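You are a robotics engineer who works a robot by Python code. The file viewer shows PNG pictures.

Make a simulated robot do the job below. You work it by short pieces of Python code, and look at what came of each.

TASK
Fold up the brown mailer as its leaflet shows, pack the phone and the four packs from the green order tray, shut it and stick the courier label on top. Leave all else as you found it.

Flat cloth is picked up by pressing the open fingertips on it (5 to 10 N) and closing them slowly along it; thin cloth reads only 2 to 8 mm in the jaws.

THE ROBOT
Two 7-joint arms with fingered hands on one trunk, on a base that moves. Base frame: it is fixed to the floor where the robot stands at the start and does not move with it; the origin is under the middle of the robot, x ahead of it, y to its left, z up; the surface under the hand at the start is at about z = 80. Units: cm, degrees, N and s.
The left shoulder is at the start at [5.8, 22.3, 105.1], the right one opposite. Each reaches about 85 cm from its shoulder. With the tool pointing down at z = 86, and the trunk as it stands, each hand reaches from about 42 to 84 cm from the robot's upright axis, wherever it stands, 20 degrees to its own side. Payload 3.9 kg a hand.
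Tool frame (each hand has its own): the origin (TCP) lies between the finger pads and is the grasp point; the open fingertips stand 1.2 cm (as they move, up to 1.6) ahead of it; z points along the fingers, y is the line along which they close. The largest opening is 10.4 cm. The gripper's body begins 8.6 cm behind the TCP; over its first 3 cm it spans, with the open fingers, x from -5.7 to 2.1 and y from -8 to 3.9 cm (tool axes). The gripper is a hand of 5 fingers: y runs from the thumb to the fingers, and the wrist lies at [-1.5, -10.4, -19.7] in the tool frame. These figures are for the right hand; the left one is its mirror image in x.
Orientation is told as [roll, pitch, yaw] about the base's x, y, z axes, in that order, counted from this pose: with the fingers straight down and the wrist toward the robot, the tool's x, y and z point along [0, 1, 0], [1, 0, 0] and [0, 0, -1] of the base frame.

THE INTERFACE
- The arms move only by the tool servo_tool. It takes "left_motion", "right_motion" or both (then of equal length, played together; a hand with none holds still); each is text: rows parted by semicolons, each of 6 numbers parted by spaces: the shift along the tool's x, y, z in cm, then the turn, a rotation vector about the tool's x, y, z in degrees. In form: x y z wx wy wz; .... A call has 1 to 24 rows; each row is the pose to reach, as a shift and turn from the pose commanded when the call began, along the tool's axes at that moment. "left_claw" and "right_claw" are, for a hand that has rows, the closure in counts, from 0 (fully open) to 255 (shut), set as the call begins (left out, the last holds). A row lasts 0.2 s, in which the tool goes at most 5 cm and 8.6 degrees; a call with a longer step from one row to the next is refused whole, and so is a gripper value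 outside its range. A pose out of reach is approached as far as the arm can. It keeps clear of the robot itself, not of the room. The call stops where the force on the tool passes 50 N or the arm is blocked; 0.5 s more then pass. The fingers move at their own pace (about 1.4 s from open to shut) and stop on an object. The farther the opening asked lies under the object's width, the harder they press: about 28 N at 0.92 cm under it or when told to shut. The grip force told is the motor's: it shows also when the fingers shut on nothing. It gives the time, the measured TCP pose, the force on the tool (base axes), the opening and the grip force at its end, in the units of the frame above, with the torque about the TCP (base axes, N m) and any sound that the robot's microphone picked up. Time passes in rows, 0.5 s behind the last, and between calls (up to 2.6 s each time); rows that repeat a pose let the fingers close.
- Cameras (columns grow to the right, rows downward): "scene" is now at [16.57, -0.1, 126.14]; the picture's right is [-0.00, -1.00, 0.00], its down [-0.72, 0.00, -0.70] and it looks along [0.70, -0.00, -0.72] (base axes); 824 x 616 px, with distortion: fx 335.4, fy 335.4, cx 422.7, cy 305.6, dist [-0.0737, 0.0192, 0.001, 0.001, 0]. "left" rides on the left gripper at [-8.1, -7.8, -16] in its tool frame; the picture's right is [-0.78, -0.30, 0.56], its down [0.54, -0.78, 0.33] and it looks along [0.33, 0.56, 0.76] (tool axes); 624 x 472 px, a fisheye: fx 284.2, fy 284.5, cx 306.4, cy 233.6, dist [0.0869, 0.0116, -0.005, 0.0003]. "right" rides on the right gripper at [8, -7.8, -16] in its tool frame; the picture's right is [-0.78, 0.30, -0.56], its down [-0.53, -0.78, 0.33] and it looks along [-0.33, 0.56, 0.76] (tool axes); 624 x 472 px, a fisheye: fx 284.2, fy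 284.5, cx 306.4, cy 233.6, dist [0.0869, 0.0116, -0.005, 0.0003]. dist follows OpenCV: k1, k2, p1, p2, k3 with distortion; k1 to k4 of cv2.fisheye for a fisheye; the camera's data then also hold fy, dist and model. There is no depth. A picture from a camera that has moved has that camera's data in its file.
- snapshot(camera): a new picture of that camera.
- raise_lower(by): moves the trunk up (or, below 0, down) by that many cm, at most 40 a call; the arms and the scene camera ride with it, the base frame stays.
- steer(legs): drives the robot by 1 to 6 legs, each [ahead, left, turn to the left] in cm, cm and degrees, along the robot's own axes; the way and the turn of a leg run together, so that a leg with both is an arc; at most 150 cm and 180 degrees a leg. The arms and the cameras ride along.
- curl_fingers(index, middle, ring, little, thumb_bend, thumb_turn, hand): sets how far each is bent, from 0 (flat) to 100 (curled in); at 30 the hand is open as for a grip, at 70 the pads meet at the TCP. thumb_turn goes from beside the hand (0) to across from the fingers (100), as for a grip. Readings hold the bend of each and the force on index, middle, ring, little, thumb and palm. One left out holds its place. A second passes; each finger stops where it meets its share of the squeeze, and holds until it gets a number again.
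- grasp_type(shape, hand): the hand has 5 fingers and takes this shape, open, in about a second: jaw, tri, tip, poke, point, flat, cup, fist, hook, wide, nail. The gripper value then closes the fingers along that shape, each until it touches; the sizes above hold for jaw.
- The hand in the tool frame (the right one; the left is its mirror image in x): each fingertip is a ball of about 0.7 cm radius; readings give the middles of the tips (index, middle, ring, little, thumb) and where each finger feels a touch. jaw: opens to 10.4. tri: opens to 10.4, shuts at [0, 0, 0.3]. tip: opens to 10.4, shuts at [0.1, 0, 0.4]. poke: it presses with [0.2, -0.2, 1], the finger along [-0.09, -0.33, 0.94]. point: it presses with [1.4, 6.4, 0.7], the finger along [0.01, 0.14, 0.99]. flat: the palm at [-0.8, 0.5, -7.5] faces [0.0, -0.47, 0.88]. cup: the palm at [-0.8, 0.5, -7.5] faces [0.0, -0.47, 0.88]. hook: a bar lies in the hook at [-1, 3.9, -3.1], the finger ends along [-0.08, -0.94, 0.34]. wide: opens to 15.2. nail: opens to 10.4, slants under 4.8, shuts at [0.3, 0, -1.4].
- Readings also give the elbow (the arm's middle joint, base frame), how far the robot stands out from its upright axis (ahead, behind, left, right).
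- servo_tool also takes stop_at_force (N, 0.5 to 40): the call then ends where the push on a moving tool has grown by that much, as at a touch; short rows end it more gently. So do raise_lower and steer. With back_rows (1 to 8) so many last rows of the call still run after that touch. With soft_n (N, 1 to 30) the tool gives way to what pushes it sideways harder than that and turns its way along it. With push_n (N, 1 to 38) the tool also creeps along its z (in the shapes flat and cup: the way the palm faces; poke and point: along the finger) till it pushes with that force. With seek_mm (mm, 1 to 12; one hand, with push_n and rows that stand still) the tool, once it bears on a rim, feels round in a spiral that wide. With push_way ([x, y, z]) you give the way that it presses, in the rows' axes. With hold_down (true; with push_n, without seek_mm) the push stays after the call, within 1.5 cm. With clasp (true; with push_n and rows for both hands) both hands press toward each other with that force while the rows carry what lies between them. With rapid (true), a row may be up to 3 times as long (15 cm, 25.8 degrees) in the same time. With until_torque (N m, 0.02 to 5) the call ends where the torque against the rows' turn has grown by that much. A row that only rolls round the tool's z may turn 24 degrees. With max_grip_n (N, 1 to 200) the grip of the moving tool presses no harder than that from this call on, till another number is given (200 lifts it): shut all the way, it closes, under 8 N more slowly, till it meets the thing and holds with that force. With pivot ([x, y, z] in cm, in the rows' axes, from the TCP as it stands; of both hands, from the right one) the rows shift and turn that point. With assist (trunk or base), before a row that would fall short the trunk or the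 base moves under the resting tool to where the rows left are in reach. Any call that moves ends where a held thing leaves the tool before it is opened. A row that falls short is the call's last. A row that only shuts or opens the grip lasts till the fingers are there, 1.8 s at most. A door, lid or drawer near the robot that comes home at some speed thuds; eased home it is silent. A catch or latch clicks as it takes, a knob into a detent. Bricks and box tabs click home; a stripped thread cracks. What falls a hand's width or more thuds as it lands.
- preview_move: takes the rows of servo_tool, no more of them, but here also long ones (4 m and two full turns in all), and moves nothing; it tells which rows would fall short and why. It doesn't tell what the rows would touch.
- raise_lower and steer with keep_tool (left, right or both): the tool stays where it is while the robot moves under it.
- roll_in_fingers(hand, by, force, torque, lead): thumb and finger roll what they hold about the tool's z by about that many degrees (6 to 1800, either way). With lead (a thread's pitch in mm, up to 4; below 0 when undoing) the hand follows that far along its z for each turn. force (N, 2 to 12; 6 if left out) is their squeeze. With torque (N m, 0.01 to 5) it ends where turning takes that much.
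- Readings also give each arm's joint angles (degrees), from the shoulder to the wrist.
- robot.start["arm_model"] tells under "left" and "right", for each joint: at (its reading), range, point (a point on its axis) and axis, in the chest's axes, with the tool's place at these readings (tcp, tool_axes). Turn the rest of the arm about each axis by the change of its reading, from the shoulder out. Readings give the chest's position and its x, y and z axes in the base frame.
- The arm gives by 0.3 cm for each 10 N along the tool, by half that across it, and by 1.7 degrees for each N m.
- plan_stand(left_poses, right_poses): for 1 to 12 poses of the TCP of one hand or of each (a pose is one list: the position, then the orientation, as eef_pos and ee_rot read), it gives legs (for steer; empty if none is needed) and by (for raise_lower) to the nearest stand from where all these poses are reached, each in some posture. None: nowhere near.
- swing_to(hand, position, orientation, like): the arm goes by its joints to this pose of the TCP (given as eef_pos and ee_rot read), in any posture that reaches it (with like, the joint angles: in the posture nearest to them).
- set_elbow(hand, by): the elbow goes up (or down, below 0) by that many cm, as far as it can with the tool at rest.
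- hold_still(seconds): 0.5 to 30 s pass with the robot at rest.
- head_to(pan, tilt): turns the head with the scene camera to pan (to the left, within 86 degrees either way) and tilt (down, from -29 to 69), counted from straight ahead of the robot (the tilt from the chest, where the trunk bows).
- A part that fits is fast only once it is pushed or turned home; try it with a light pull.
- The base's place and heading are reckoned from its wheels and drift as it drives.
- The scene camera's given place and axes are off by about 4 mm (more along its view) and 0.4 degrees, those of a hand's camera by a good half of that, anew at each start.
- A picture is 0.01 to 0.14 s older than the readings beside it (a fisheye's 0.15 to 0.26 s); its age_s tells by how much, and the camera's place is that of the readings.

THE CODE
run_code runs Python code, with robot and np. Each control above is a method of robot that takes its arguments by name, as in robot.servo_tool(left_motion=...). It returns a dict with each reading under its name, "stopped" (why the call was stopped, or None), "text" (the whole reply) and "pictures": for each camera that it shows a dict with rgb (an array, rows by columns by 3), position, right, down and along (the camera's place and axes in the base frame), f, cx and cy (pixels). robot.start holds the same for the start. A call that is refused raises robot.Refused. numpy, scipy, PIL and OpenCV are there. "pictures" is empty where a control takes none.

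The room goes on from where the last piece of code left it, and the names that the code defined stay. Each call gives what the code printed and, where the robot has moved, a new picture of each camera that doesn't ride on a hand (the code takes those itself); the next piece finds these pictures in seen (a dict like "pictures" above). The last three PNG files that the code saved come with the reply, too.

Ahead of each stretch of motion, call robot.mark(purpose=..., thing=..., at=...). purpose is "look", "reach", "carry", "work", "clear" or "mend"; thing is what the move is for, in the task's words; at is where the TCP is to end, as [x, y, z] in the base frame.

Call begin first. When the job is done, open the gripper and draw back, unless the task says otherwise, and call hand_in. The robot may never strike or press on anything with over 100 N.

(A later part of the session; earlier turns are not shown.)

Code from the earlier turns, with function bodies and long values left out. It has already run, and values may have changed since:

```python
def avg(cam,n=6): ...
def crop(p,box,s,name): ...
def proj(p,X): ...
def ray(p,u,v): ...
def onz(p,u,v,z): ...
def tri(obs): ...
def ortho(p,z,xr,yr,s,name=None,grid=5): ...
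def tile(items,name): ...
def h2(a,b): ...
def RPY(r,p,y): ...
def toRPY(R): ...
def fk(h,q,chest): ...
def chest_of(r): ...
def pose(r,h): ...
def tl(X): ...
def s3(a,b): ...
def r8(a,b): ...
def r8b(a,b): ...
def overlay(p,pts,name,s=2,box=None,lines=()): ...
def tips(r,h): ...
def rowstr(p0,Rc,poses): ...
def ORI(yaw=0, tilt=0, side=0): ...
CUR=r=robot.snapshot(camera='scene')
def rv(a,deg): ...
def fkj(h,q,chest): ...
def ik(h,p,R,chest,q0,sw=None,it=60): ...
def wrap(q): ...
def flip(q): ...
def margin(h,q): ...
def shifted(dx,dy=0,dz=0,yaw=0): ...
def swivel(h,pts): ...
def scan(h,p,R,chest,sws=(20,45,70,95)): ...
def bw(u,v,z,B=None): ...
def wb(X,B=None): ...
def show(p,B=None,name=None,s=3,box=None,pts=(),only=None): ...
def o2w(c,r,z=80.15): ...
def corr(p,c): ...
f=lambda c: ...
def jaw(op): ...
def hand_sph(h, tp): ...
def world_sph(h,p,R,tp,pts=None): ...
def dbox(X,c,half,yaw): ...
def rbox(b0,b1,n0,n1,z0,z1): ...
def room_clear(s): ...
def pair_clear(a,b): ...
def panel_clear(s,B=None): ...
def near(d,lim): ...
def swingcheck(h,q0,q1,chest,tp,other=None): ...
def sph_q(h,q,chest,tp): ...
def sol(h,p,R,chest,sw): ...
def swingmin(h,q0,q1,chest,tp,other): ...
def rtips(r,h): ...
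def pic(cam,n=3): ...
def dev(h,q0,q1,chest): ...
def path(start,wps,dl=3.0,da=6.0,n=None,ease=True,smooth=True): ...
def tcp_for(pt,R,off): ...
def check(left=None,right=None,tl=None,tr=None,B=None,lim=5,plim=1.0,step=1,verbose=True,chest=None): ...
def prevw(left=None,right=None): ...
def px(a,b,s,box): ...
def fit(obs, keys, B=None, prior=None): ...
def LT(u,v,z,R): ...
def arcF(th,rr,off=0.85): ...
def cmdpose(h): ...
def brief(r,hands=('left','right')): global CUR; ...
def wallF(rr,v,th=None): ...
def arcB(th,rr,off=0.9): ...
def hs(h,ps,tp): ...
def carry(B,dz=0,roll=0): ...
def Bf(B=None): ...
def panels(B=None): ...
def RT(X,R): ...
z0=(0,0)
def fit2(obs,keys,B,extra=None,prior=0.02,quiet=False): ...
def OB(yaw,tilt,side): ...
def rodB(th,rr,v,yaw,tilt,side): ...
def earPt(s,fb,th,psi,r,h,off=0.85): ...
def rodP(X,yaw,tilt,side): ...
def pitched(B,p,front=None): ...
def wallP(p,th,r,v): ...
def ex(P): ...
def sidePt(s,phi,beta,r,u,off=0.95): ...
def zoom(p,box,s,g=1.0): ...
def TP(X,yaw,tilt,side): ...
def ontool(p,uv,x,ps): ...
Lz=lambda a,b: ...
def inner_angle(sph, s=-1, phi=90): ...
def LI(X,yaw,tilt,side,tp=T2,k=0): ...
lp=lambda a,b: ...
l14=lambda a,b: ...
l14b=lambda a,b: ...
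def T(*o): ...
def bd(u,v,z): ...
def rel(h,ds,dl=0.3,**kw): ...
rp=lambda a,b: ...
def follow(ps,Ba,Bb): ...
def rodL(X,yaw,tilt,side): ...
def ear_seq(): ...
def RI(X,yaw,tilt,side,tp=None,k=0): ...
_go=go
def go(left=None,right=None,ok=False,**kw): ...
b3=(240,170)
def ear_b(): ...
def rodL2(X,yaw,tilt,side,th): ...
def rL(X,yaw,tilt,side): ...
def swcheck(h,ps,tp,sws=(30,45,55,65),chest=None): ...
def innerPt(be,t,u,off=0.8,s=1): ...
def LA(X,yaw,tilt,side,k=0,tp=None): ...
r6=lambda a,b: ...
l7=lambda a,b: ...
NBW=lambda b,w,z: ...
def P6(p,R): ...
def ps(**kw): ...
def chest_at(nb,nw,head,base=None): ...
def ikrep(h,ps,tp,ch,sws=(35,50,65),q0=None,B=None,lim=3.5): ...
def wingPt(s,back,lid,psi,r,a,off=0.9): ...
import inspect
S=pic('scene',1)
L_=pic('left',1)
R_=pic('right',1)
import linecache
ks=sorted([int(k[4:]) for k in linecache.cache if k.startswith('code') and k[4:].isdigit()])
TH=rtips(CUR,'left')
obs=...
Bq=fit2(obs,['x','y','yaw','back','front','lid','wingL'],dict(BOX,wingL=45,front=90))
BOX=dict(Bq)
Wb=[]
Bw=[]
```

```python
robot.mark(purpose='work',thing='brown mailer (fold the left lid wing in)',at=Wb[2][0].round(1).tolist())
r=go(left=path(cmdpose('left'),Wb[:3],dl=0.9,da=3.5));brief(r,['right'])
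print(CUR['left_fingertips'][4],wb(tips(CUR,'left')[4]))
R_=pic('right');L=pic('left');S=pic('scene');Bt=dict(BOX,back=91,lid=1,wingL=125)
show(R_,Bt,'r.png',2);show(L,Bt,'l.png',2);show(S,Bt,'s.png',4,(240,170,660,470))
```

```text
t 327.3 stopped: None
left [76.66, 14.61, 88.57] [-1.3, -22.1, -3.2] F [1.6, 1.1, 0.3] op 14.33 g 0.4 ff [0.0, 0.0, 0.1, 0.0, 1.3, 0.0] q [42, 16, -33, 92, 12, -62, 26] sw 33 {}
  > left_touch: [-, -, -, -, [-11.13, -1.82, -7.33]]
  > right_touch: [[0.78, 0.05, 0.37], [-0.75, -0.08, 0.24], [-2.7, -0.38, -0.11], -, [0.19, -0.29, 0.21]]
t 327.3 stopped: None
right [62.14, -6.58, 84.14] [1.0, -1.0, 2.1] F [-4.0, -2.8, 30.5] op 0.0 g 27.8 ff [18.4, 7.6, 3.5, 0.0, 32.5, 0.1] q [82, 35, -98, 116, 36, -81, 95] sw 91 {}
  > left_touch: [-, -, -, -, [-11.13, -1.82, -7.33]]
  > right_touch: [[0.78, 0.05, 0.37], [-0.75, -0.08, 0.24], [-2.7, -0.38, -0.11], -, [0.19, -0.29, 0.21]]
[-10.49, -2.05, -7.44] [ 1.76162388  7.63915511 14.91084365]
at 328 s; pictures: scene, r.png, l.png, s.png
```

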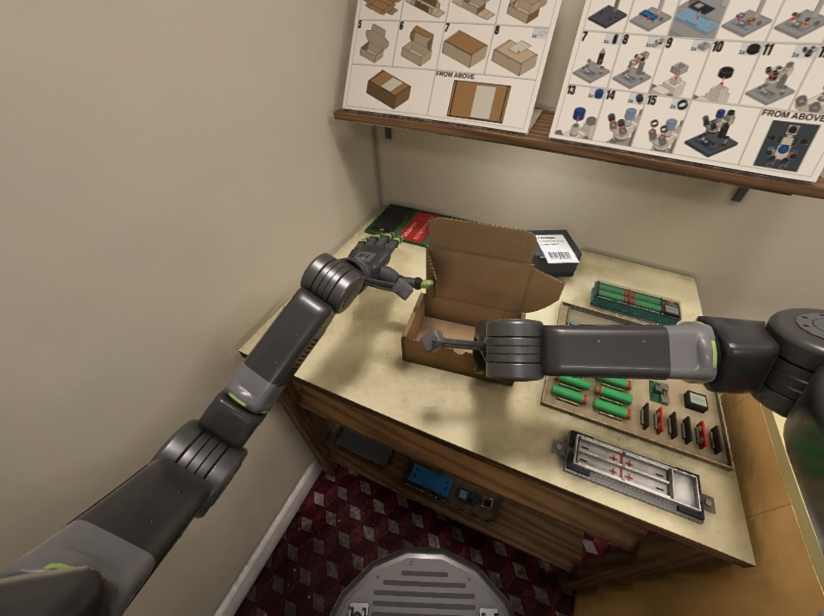

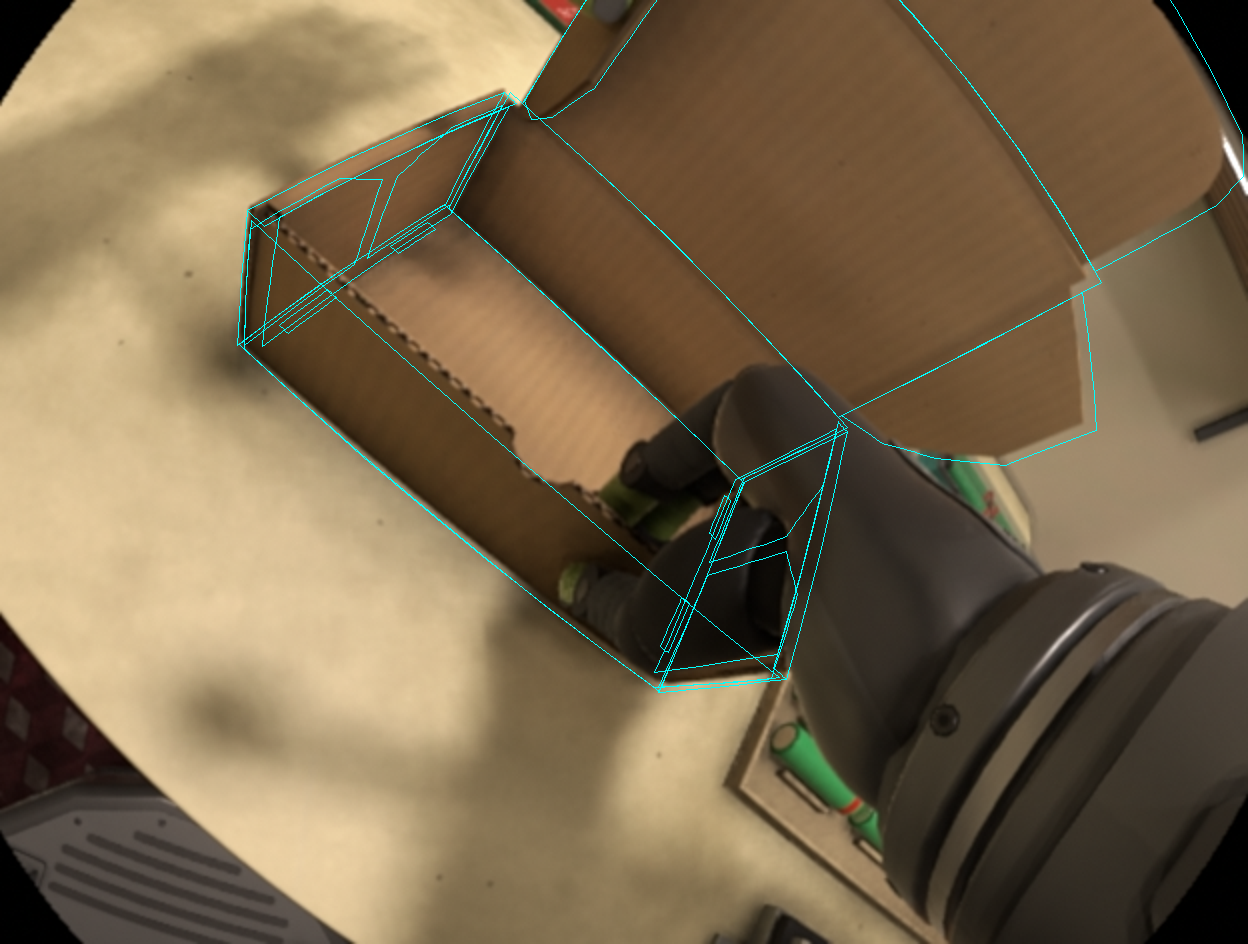

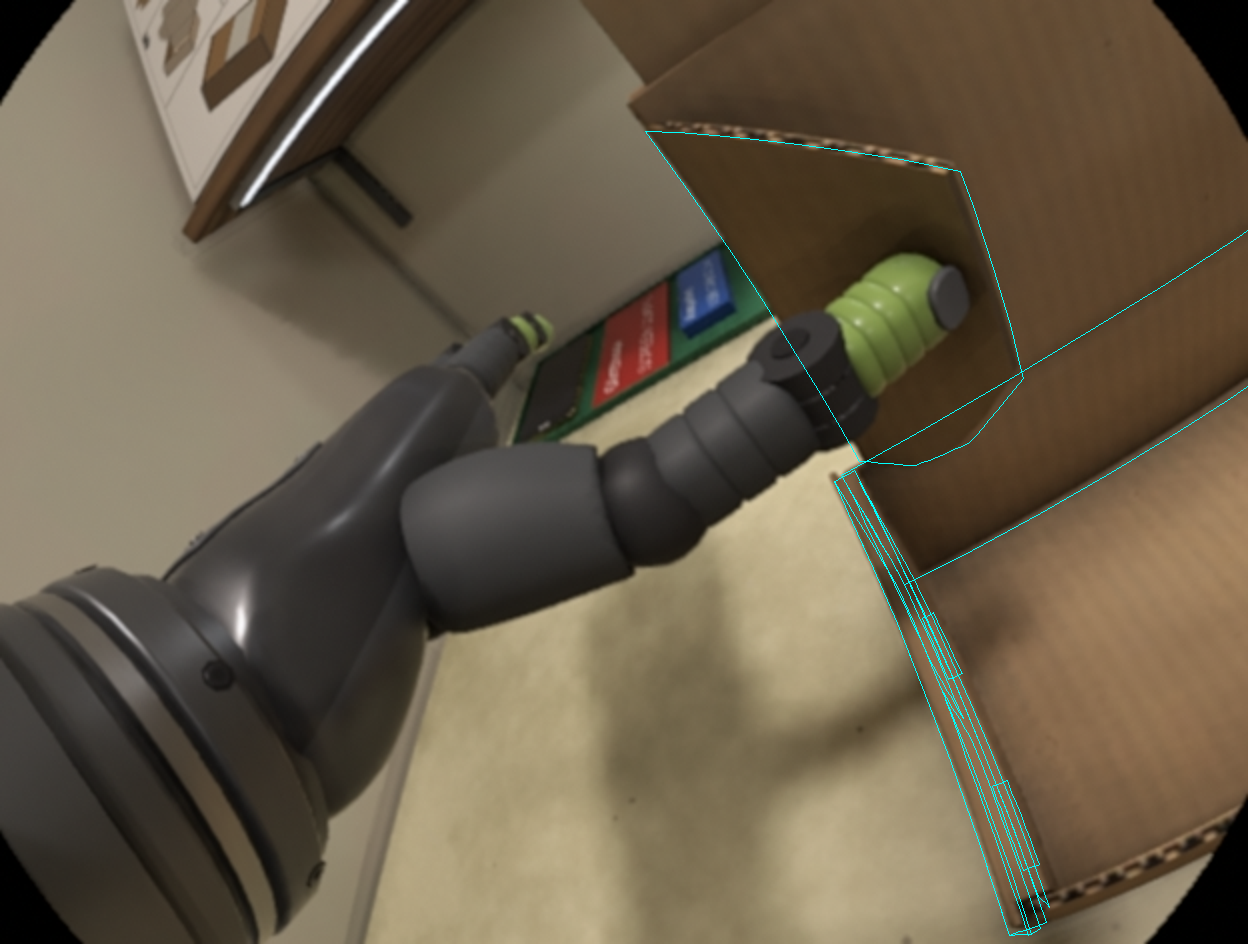

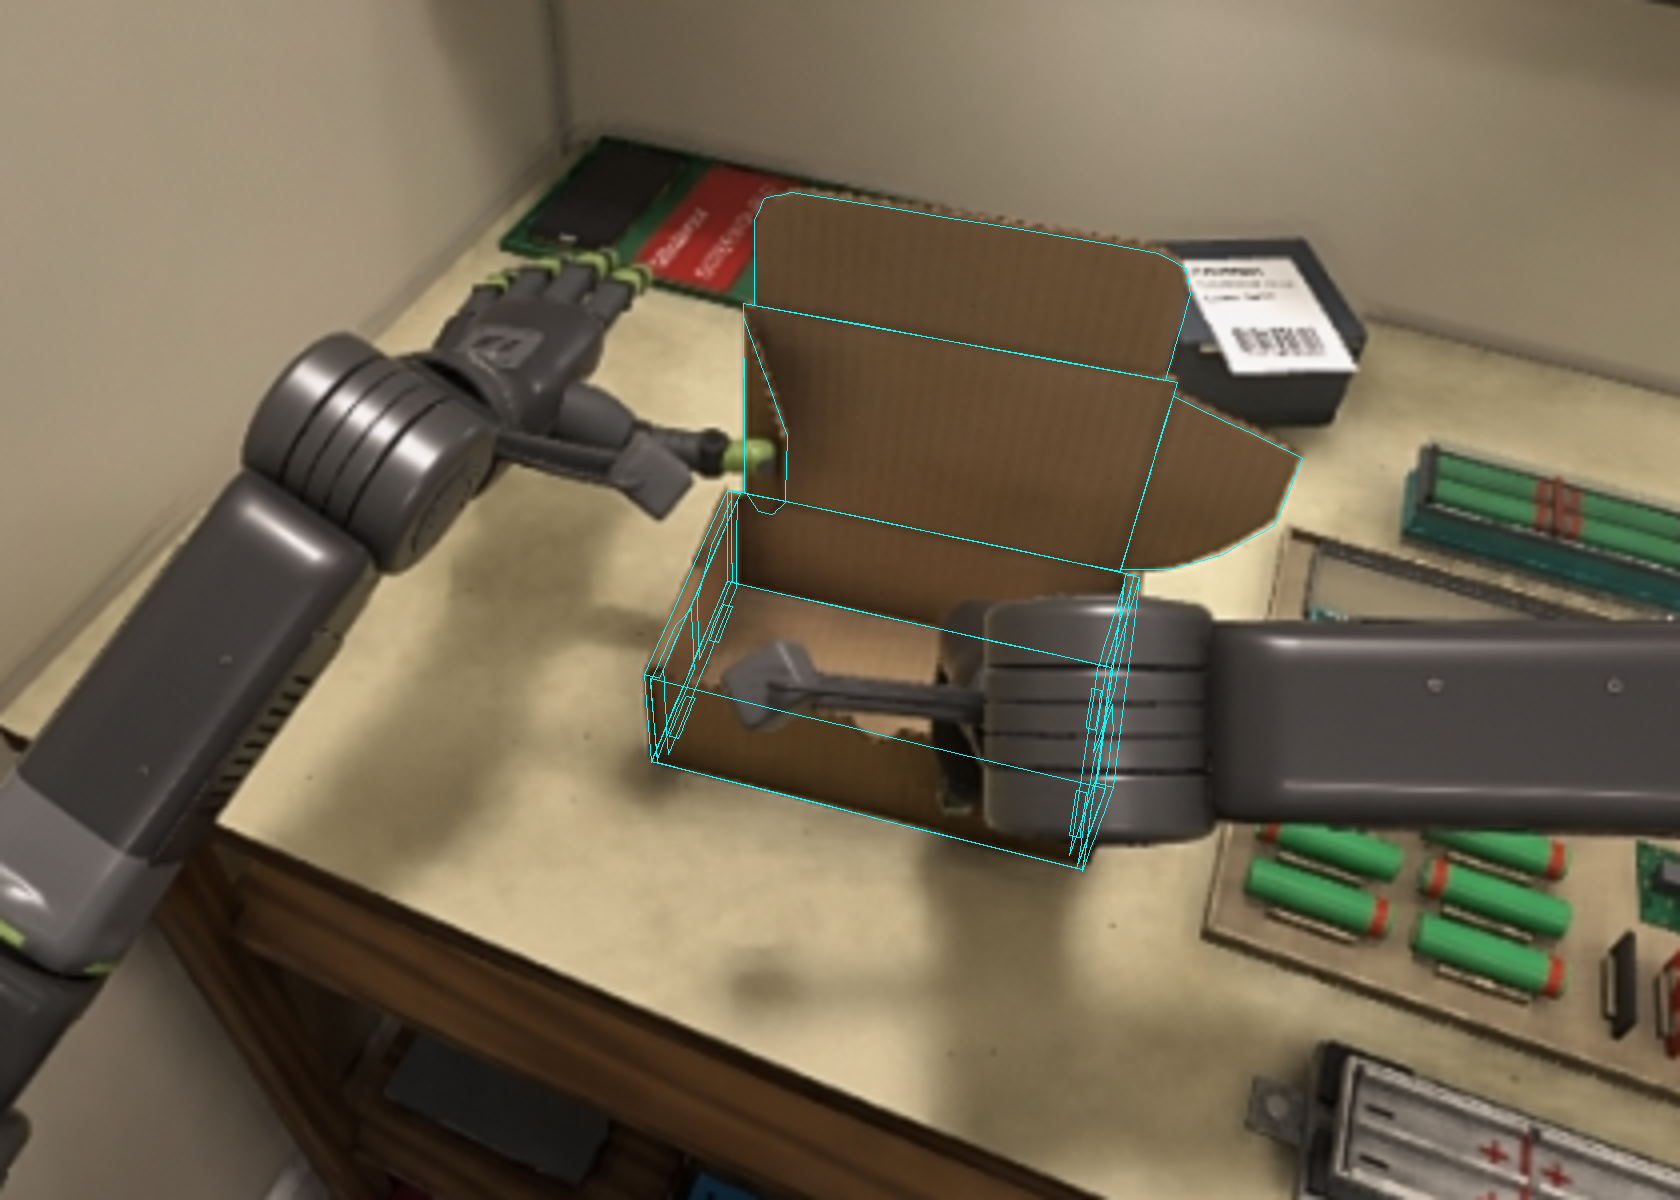

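```python
TH=rtips(CUR,'left')
Wc=[];Bw=[]
for back,lid,psi,r,a,yaw in [(90,-1,150,4.5,7.2,6),(89,-3,168,4.5,7.2,7),(88,-3,180,4.5,7.2,7)]:
    X=wingPt(1,back,lid,psi,r,a);print(psi,X.round(1));Wc.append(rL(X,yaw,22,-1));Bw.append(dict(BOX,back=back,lid=lid,wingL=psi))
check(left=Wc,tl=TH,B=Bw,lim=4,plim=1.5)
robot.mark(purpose='work',thing='brown mailer (fold the left lid wing in)',at=Wc[-1][0].round(1).tolist())
r=go(left=path(cmdpose('left'),Wc,dl=0.9,da=3.5));brief(r,['right'])
print(CUR['left_fingertips'][4],wb(tips(CUR,'left')[4]))
R_=pic('right');L=pic('left');S=pic('scene');Bt=dict(BOX,back=88,lid=-3,wingL=178)
show(R_,Bt,'r.png',2);show(L,Bt,'l.png',2);show(S,Bt,'s.png',4,(240,170,660,470))
```

```text
150 [ 3.5  6.3 14.7]
168 [ 5.2  5.5 14.8]
180 [ 6.4  5.2 14.7]
0  l:[77.9 13.3 88.4] {}{'wingL': (0.0, 28)} pair 6.1
1  l:[79.3 12.4 88.5] {}{'lid': (1.0, 28), 'wingL': (0.1, 28)} pair 7.3
2  l:[80.4 12.  88.4] {}{'lid': (0.1, 28), 'wingL': (0.1, 28)} pair 7.4
t 329.6 stopped: None
left [80.33, 12.02, 88.56] [-0.4, -21.9, -1.0] F [-1.1, 0.6, -0.7] op 14.47 g 0.5 ff [0.0, 0.0, 0.0, 0.1, 1.1, 0.0] q [49, 11, -38, 81, 8, -60, 32] sw 34 {}
  > left_touch: [-, -, -, -, [-10.77, -2.06, -6.35]]
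  > right_touch: [[0.84, 0.04, 0.35], [-0.95, -0.04, 0.17], [-2.61, -0.41, -0.15], -, [0.19, -0.29, 0.16]]
t 329.6 stopped: None
right [62.15, -6.59, 84.12] [1.1, -1.1, 2.1] F [-2.6, -0.7, 32.8] op 0.0 g 27.4 ff [18.6, 7.7, 3.5, 0.0, 32.7, 0.0] q [82, 35, -98, 116, 36, -81, 95] sw 91 {}
  > left_touch: [-, -, -, -, [-10.77, -2.06, -6.35]]
  > right_touch: [[0.84, 0.04, 0.35], [-0.95, -0.04, 0.17], [-2.61, -0.41, -0.15], -, [0.19, -0.29, 0.16]]
[-10.41, -2.61, -6.94] [ 5.89724762  5.31720801 14.092959  ]
at 330 s; pictures: scene, r.png, l.png, s.png
```

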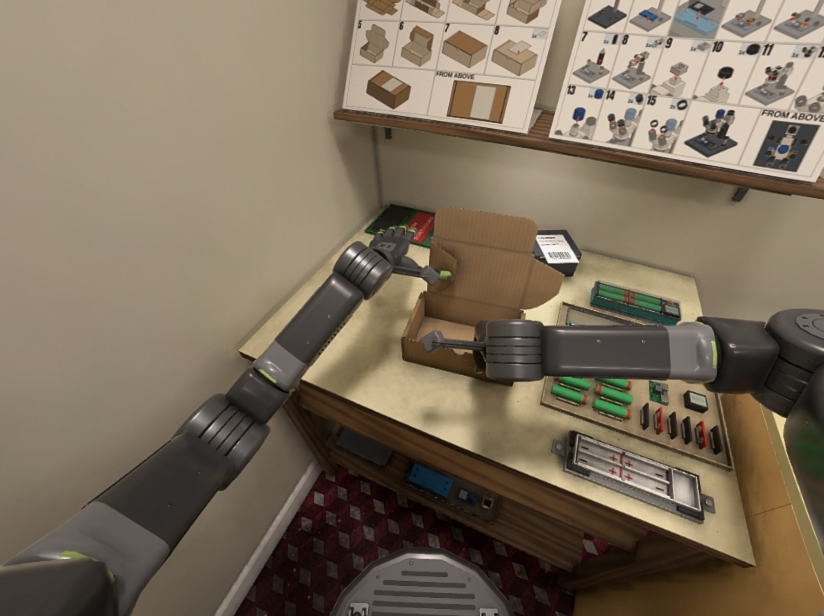

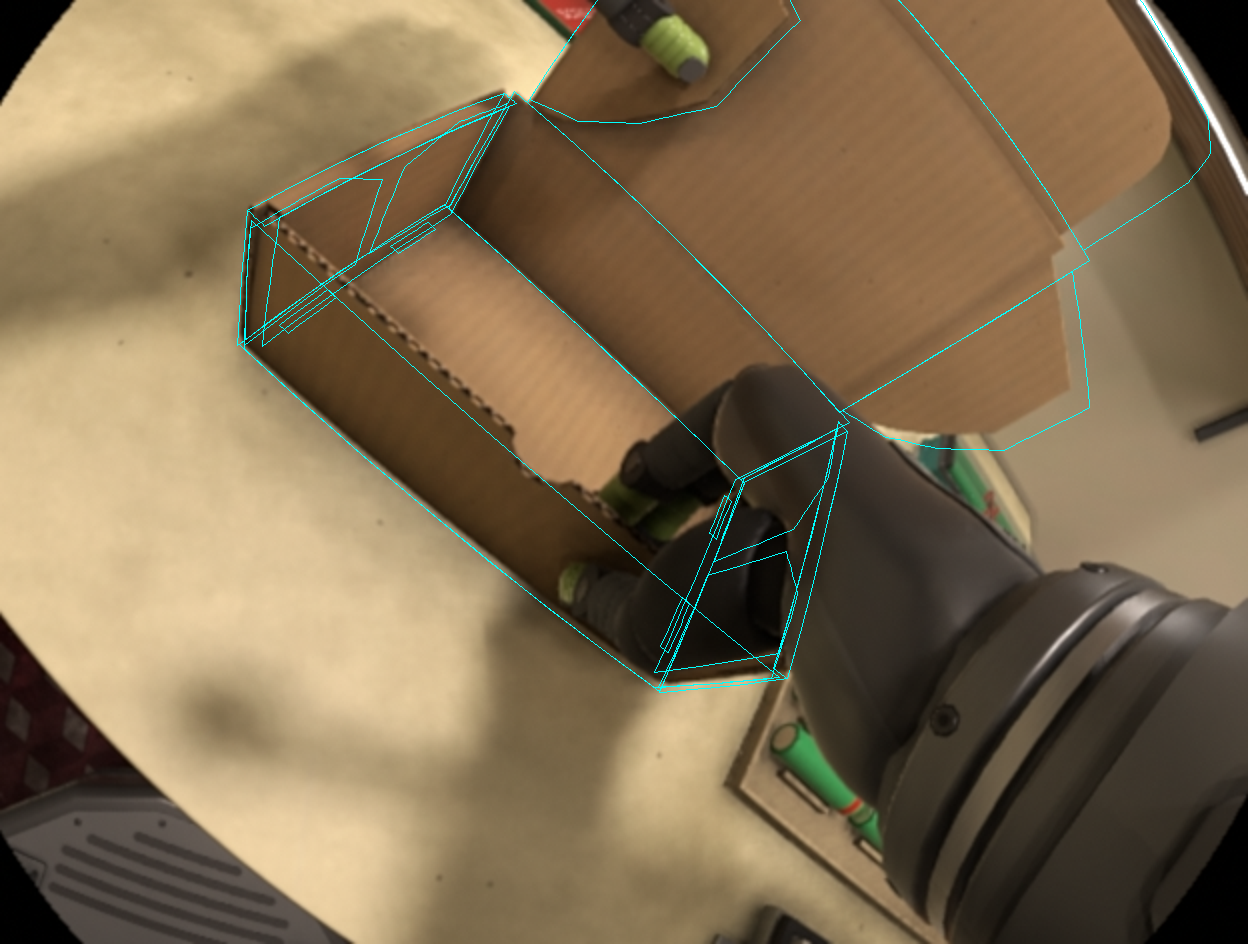

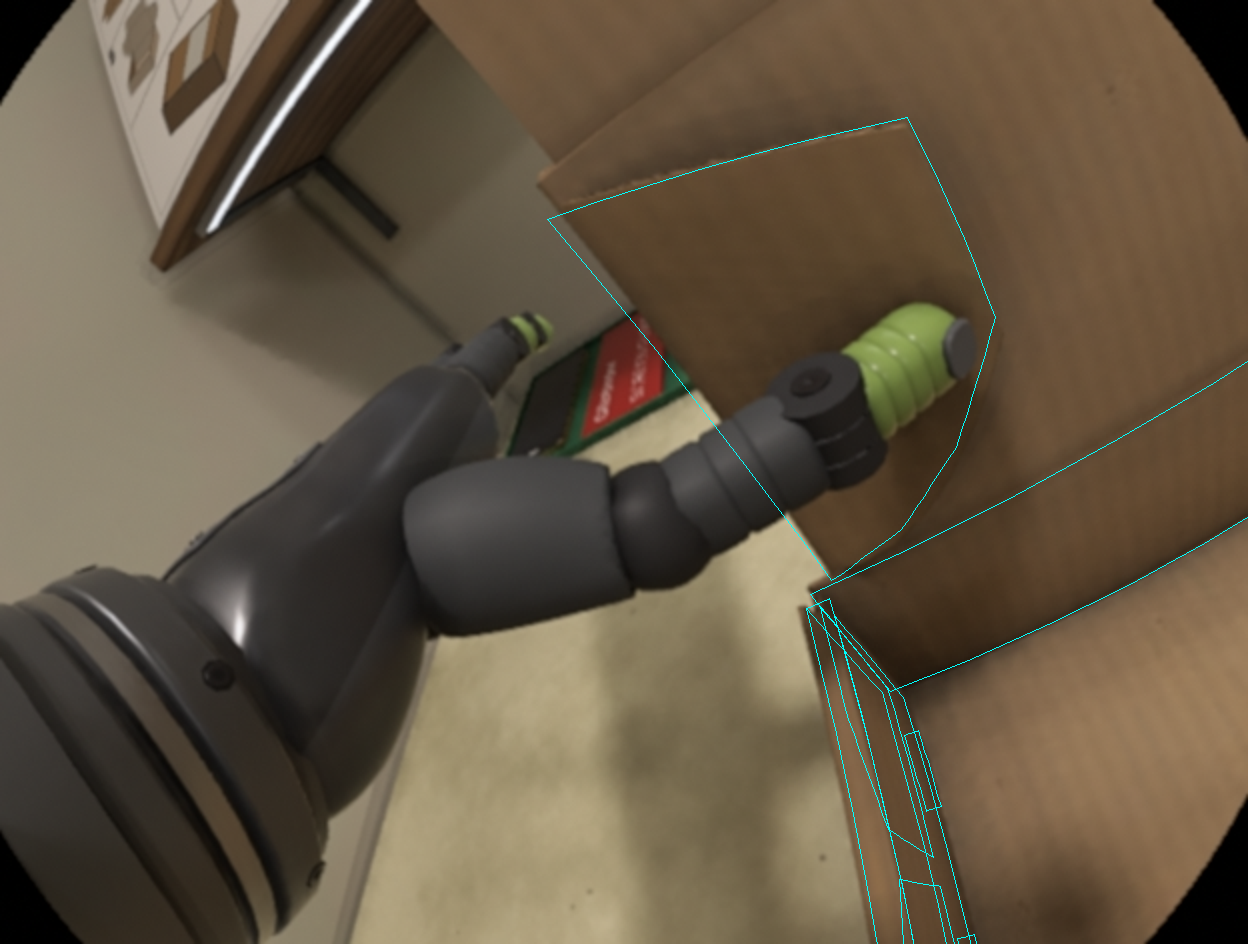

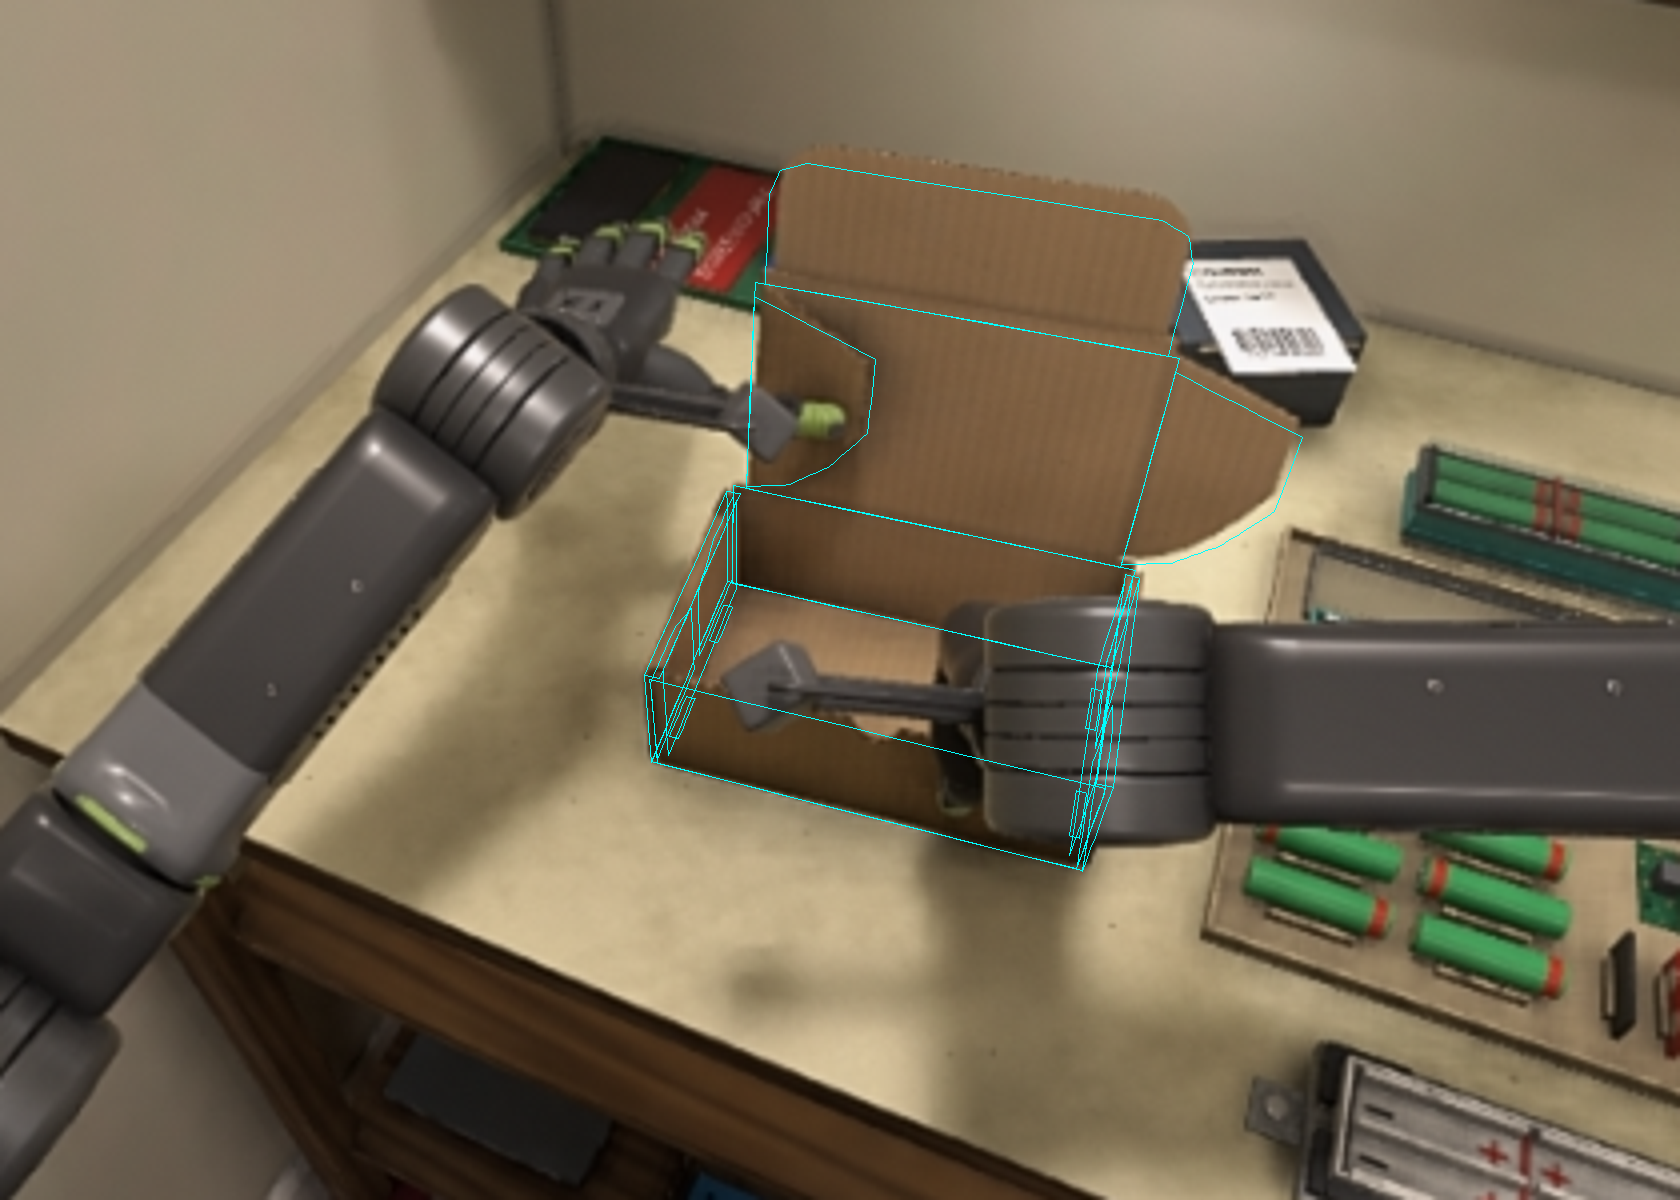

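```python
obs=[(S,px(870,358,4,b3),'wingL',4),(S,px(1299,420,4,b3),'wingR',4),(S,px(652,763,4,b3),'base',3),(S,px(645,678,4,b3),'front',2),(S,px(764,268,4,b3),'lid',2),(S,px(1180,343,4,b3),'lid',3),(S,px(726,491,4,b3),'sL',2),(S,px(1135,557,4,b3),'back',3),
(R_,px(1064,240,2,z0),'lid',3),(R_,px(1070,389,2,z0),'wingR',4),(R_,px(990,434,2,z0),'wingR',3),(R_,px(250,208,2,z0),'front',2),(R_,px(243,343,2,z0),'base',3),(R_,px(503,90,2,z0),'sL',2),(R_,px(785,673,2,z0),'front',3),(R_,px(662,685,2,z0),'base',0),
(R_,px(786,13,2,z0),'wingL',4),(R_,px(716,96,2,z0),'wingL',3),(L,px(905,125,2,z0),'wingL',4),(L,px(538,178,2,z0),'lid',2),(L,px(808,585,2,z0),'back',2)]
print([wb(x).round(1) for x in panels(BOX)['back']])
Bq=fit2(obs,['x','y','yaw','back','front','lid','wingL'],Bt)
show(L,Bq,'l.png',2);show(R_,Bq,'r.png',2)
print(wb(tips(CUR,'left')[4],Bq), wingPt(1,Bq['back'],Bq['lid'],Bq['wingL'],4.5,6.6))
```

```text
[array([  6.4, -10.5,   0.2]), array([ 6.4, 10.5,  0.2]), array([ 6.7, 10.5,  7.4]), array([  6.7, -10.5,   7.4])]
{'x': 68.77, 'y': -2.78, 'yaw': -6.88, 'back': 85.87, 'front': 87.94, 'lid': -6.94, 'wingL': 162.23} res [[-0.6, -0.1], [0.0, -0.4], [0.2, -0.7], [1.4, 0.2], [-0.2, -0.4], [-0.3, -1.3], [0.1, -0.3], [-0.1, 1.4], [4.9, 1.8], [4.9, -0.9], [5.1, 0.4], [1.5, 5.9], [-0.7, 0.2], [0.7, 0.8], [-1.9, 0.0], [0.1, 0.7], [4.7, -2.1], [-3.6, 1.2], [-7.5, -2.0], [-0.8, 0.4], [-1.4, 0.0]]
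[ 5.75459995  5.2553816  14.092959  ] [ 6.03405295  5.7393751  14.33650315]
at 330 s; pictures: l.png, r.png
```

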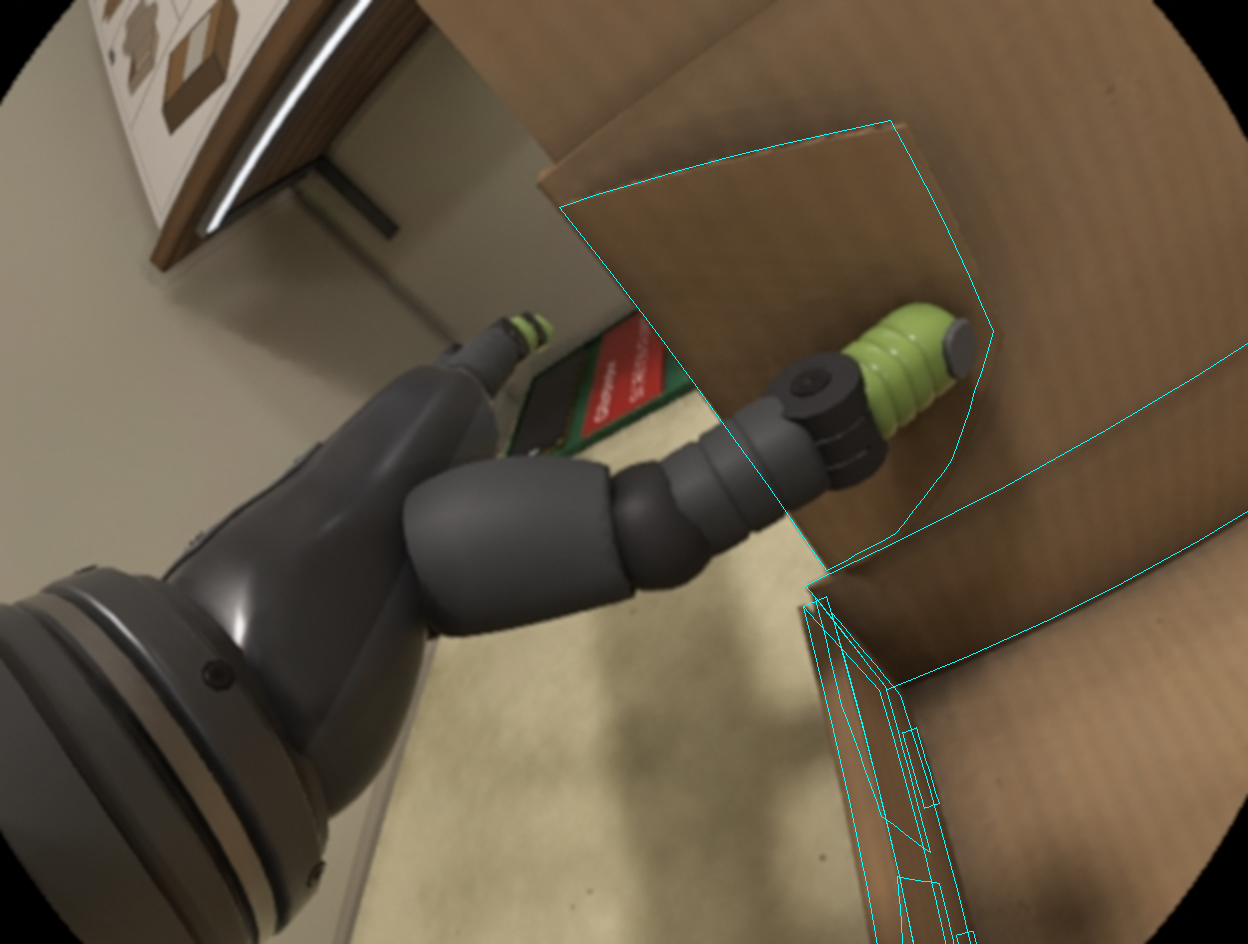

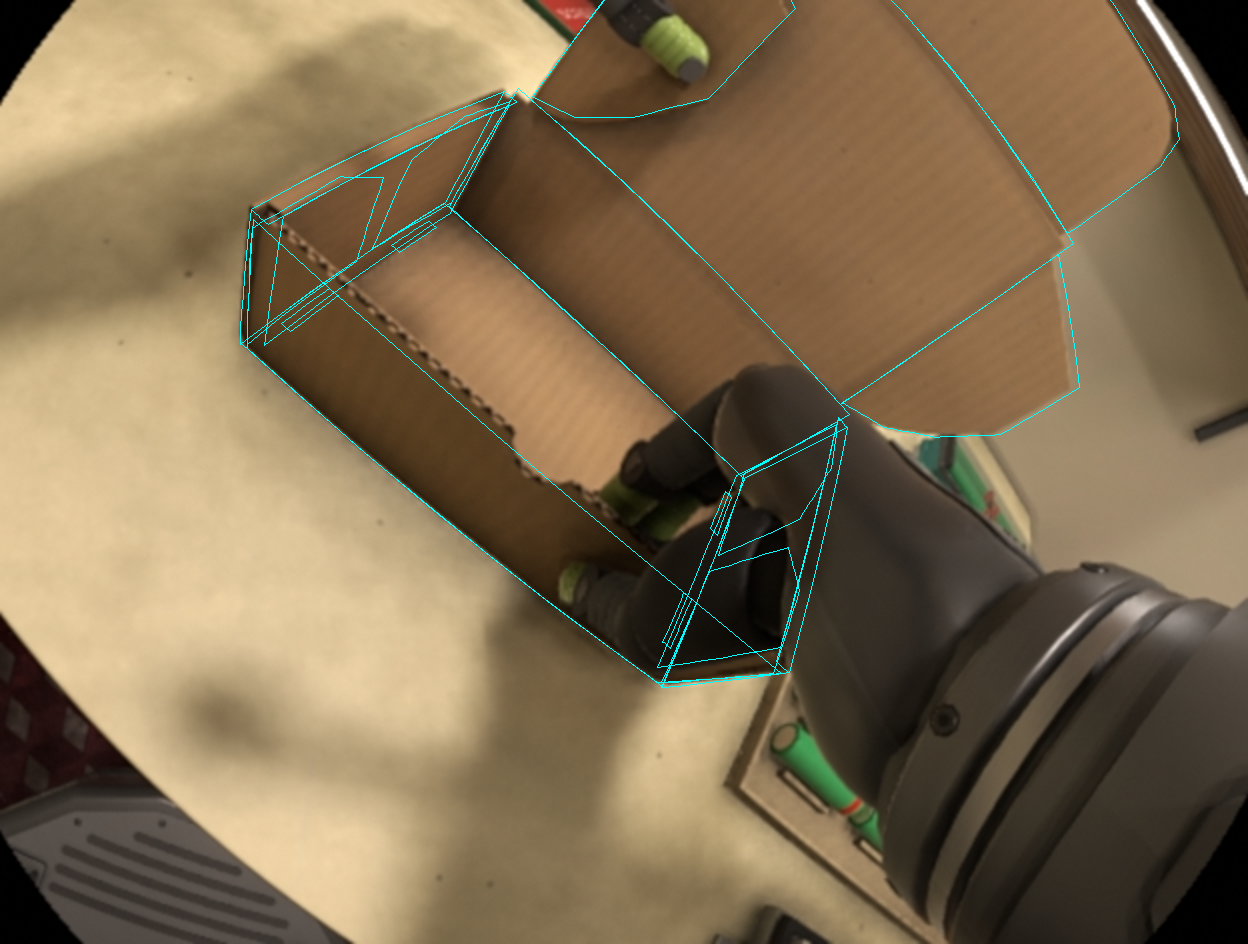

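```python
p,R=cmdpose('left');tg=(p+bd(2.1,-0.2,-0.3),R)
robot.mark(purpose='work',thing='brown mailer (fold the left lid wing in)',at=tg[0].round(1).tolist())
r=go(left=path((p,R),[tg],n=4));brief(r,['right'])
print(CUR['left_fingertips'][4],wb(tips(CUR,'left')[4]))
R_=pic('right');L=pic('left');S=pic('scene');Bt=dict(Bq,back=85,lid=-9,wingL=178)
show(R_,Bt,'r.png',2);show(L,Bt,'l.png',2);show(S,Bt,'s.png',4,(240,170,660,470))
```

```text
t 330.9 stopped: None
left [82.48, 11.33, 88.13] [-0.6, -21.8, -1.2] F [-3.4, -1.0, -0.2] op 14.45 g 1.6 ff [0.0, 0.1, 0.0, 0.0, 3.0, 0.1] q [52, 8, -38, 74, 8, -56, 31] sw 34 {}
  > left_touch: [-, -, -, -, [-10.65, -2.0, -6.86]]
  > right_touch: [[0.73, 0.06, 0.39], [-0.93, -0.06, 0.2], [-2.63, -0.4, -0.17], -, [0.23, -0.36, 0.13]]
t 330.9 stopped: None
right [62.15, -6.6, 84.12] [1.1, -1.1, 2.1] F [-1.9, -0.2, 32.0] op 0.0 g 28.1 ff [18.9, 7.8, 3.5, 0.1, 32.6, 0.1] q [82, 35, -98, 116, 36, -81, 95] sw 91 {}
  > left_touch: [-, -, -, -, [-10.65, -2.0, -6.86]]
  > right_touch: [[0.73, 0.06, 0.39], [-0.93, -0.06, 0.2], [-2.63, -0.4, -0.17], -, [0.23, -0.36, 0.13]]
[-10.41, -2.39, -7.21] [ 8.17622737  4.95623768 14.03766205]
at 331 s; pictures: scene, r.png, l.png, s.png
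```

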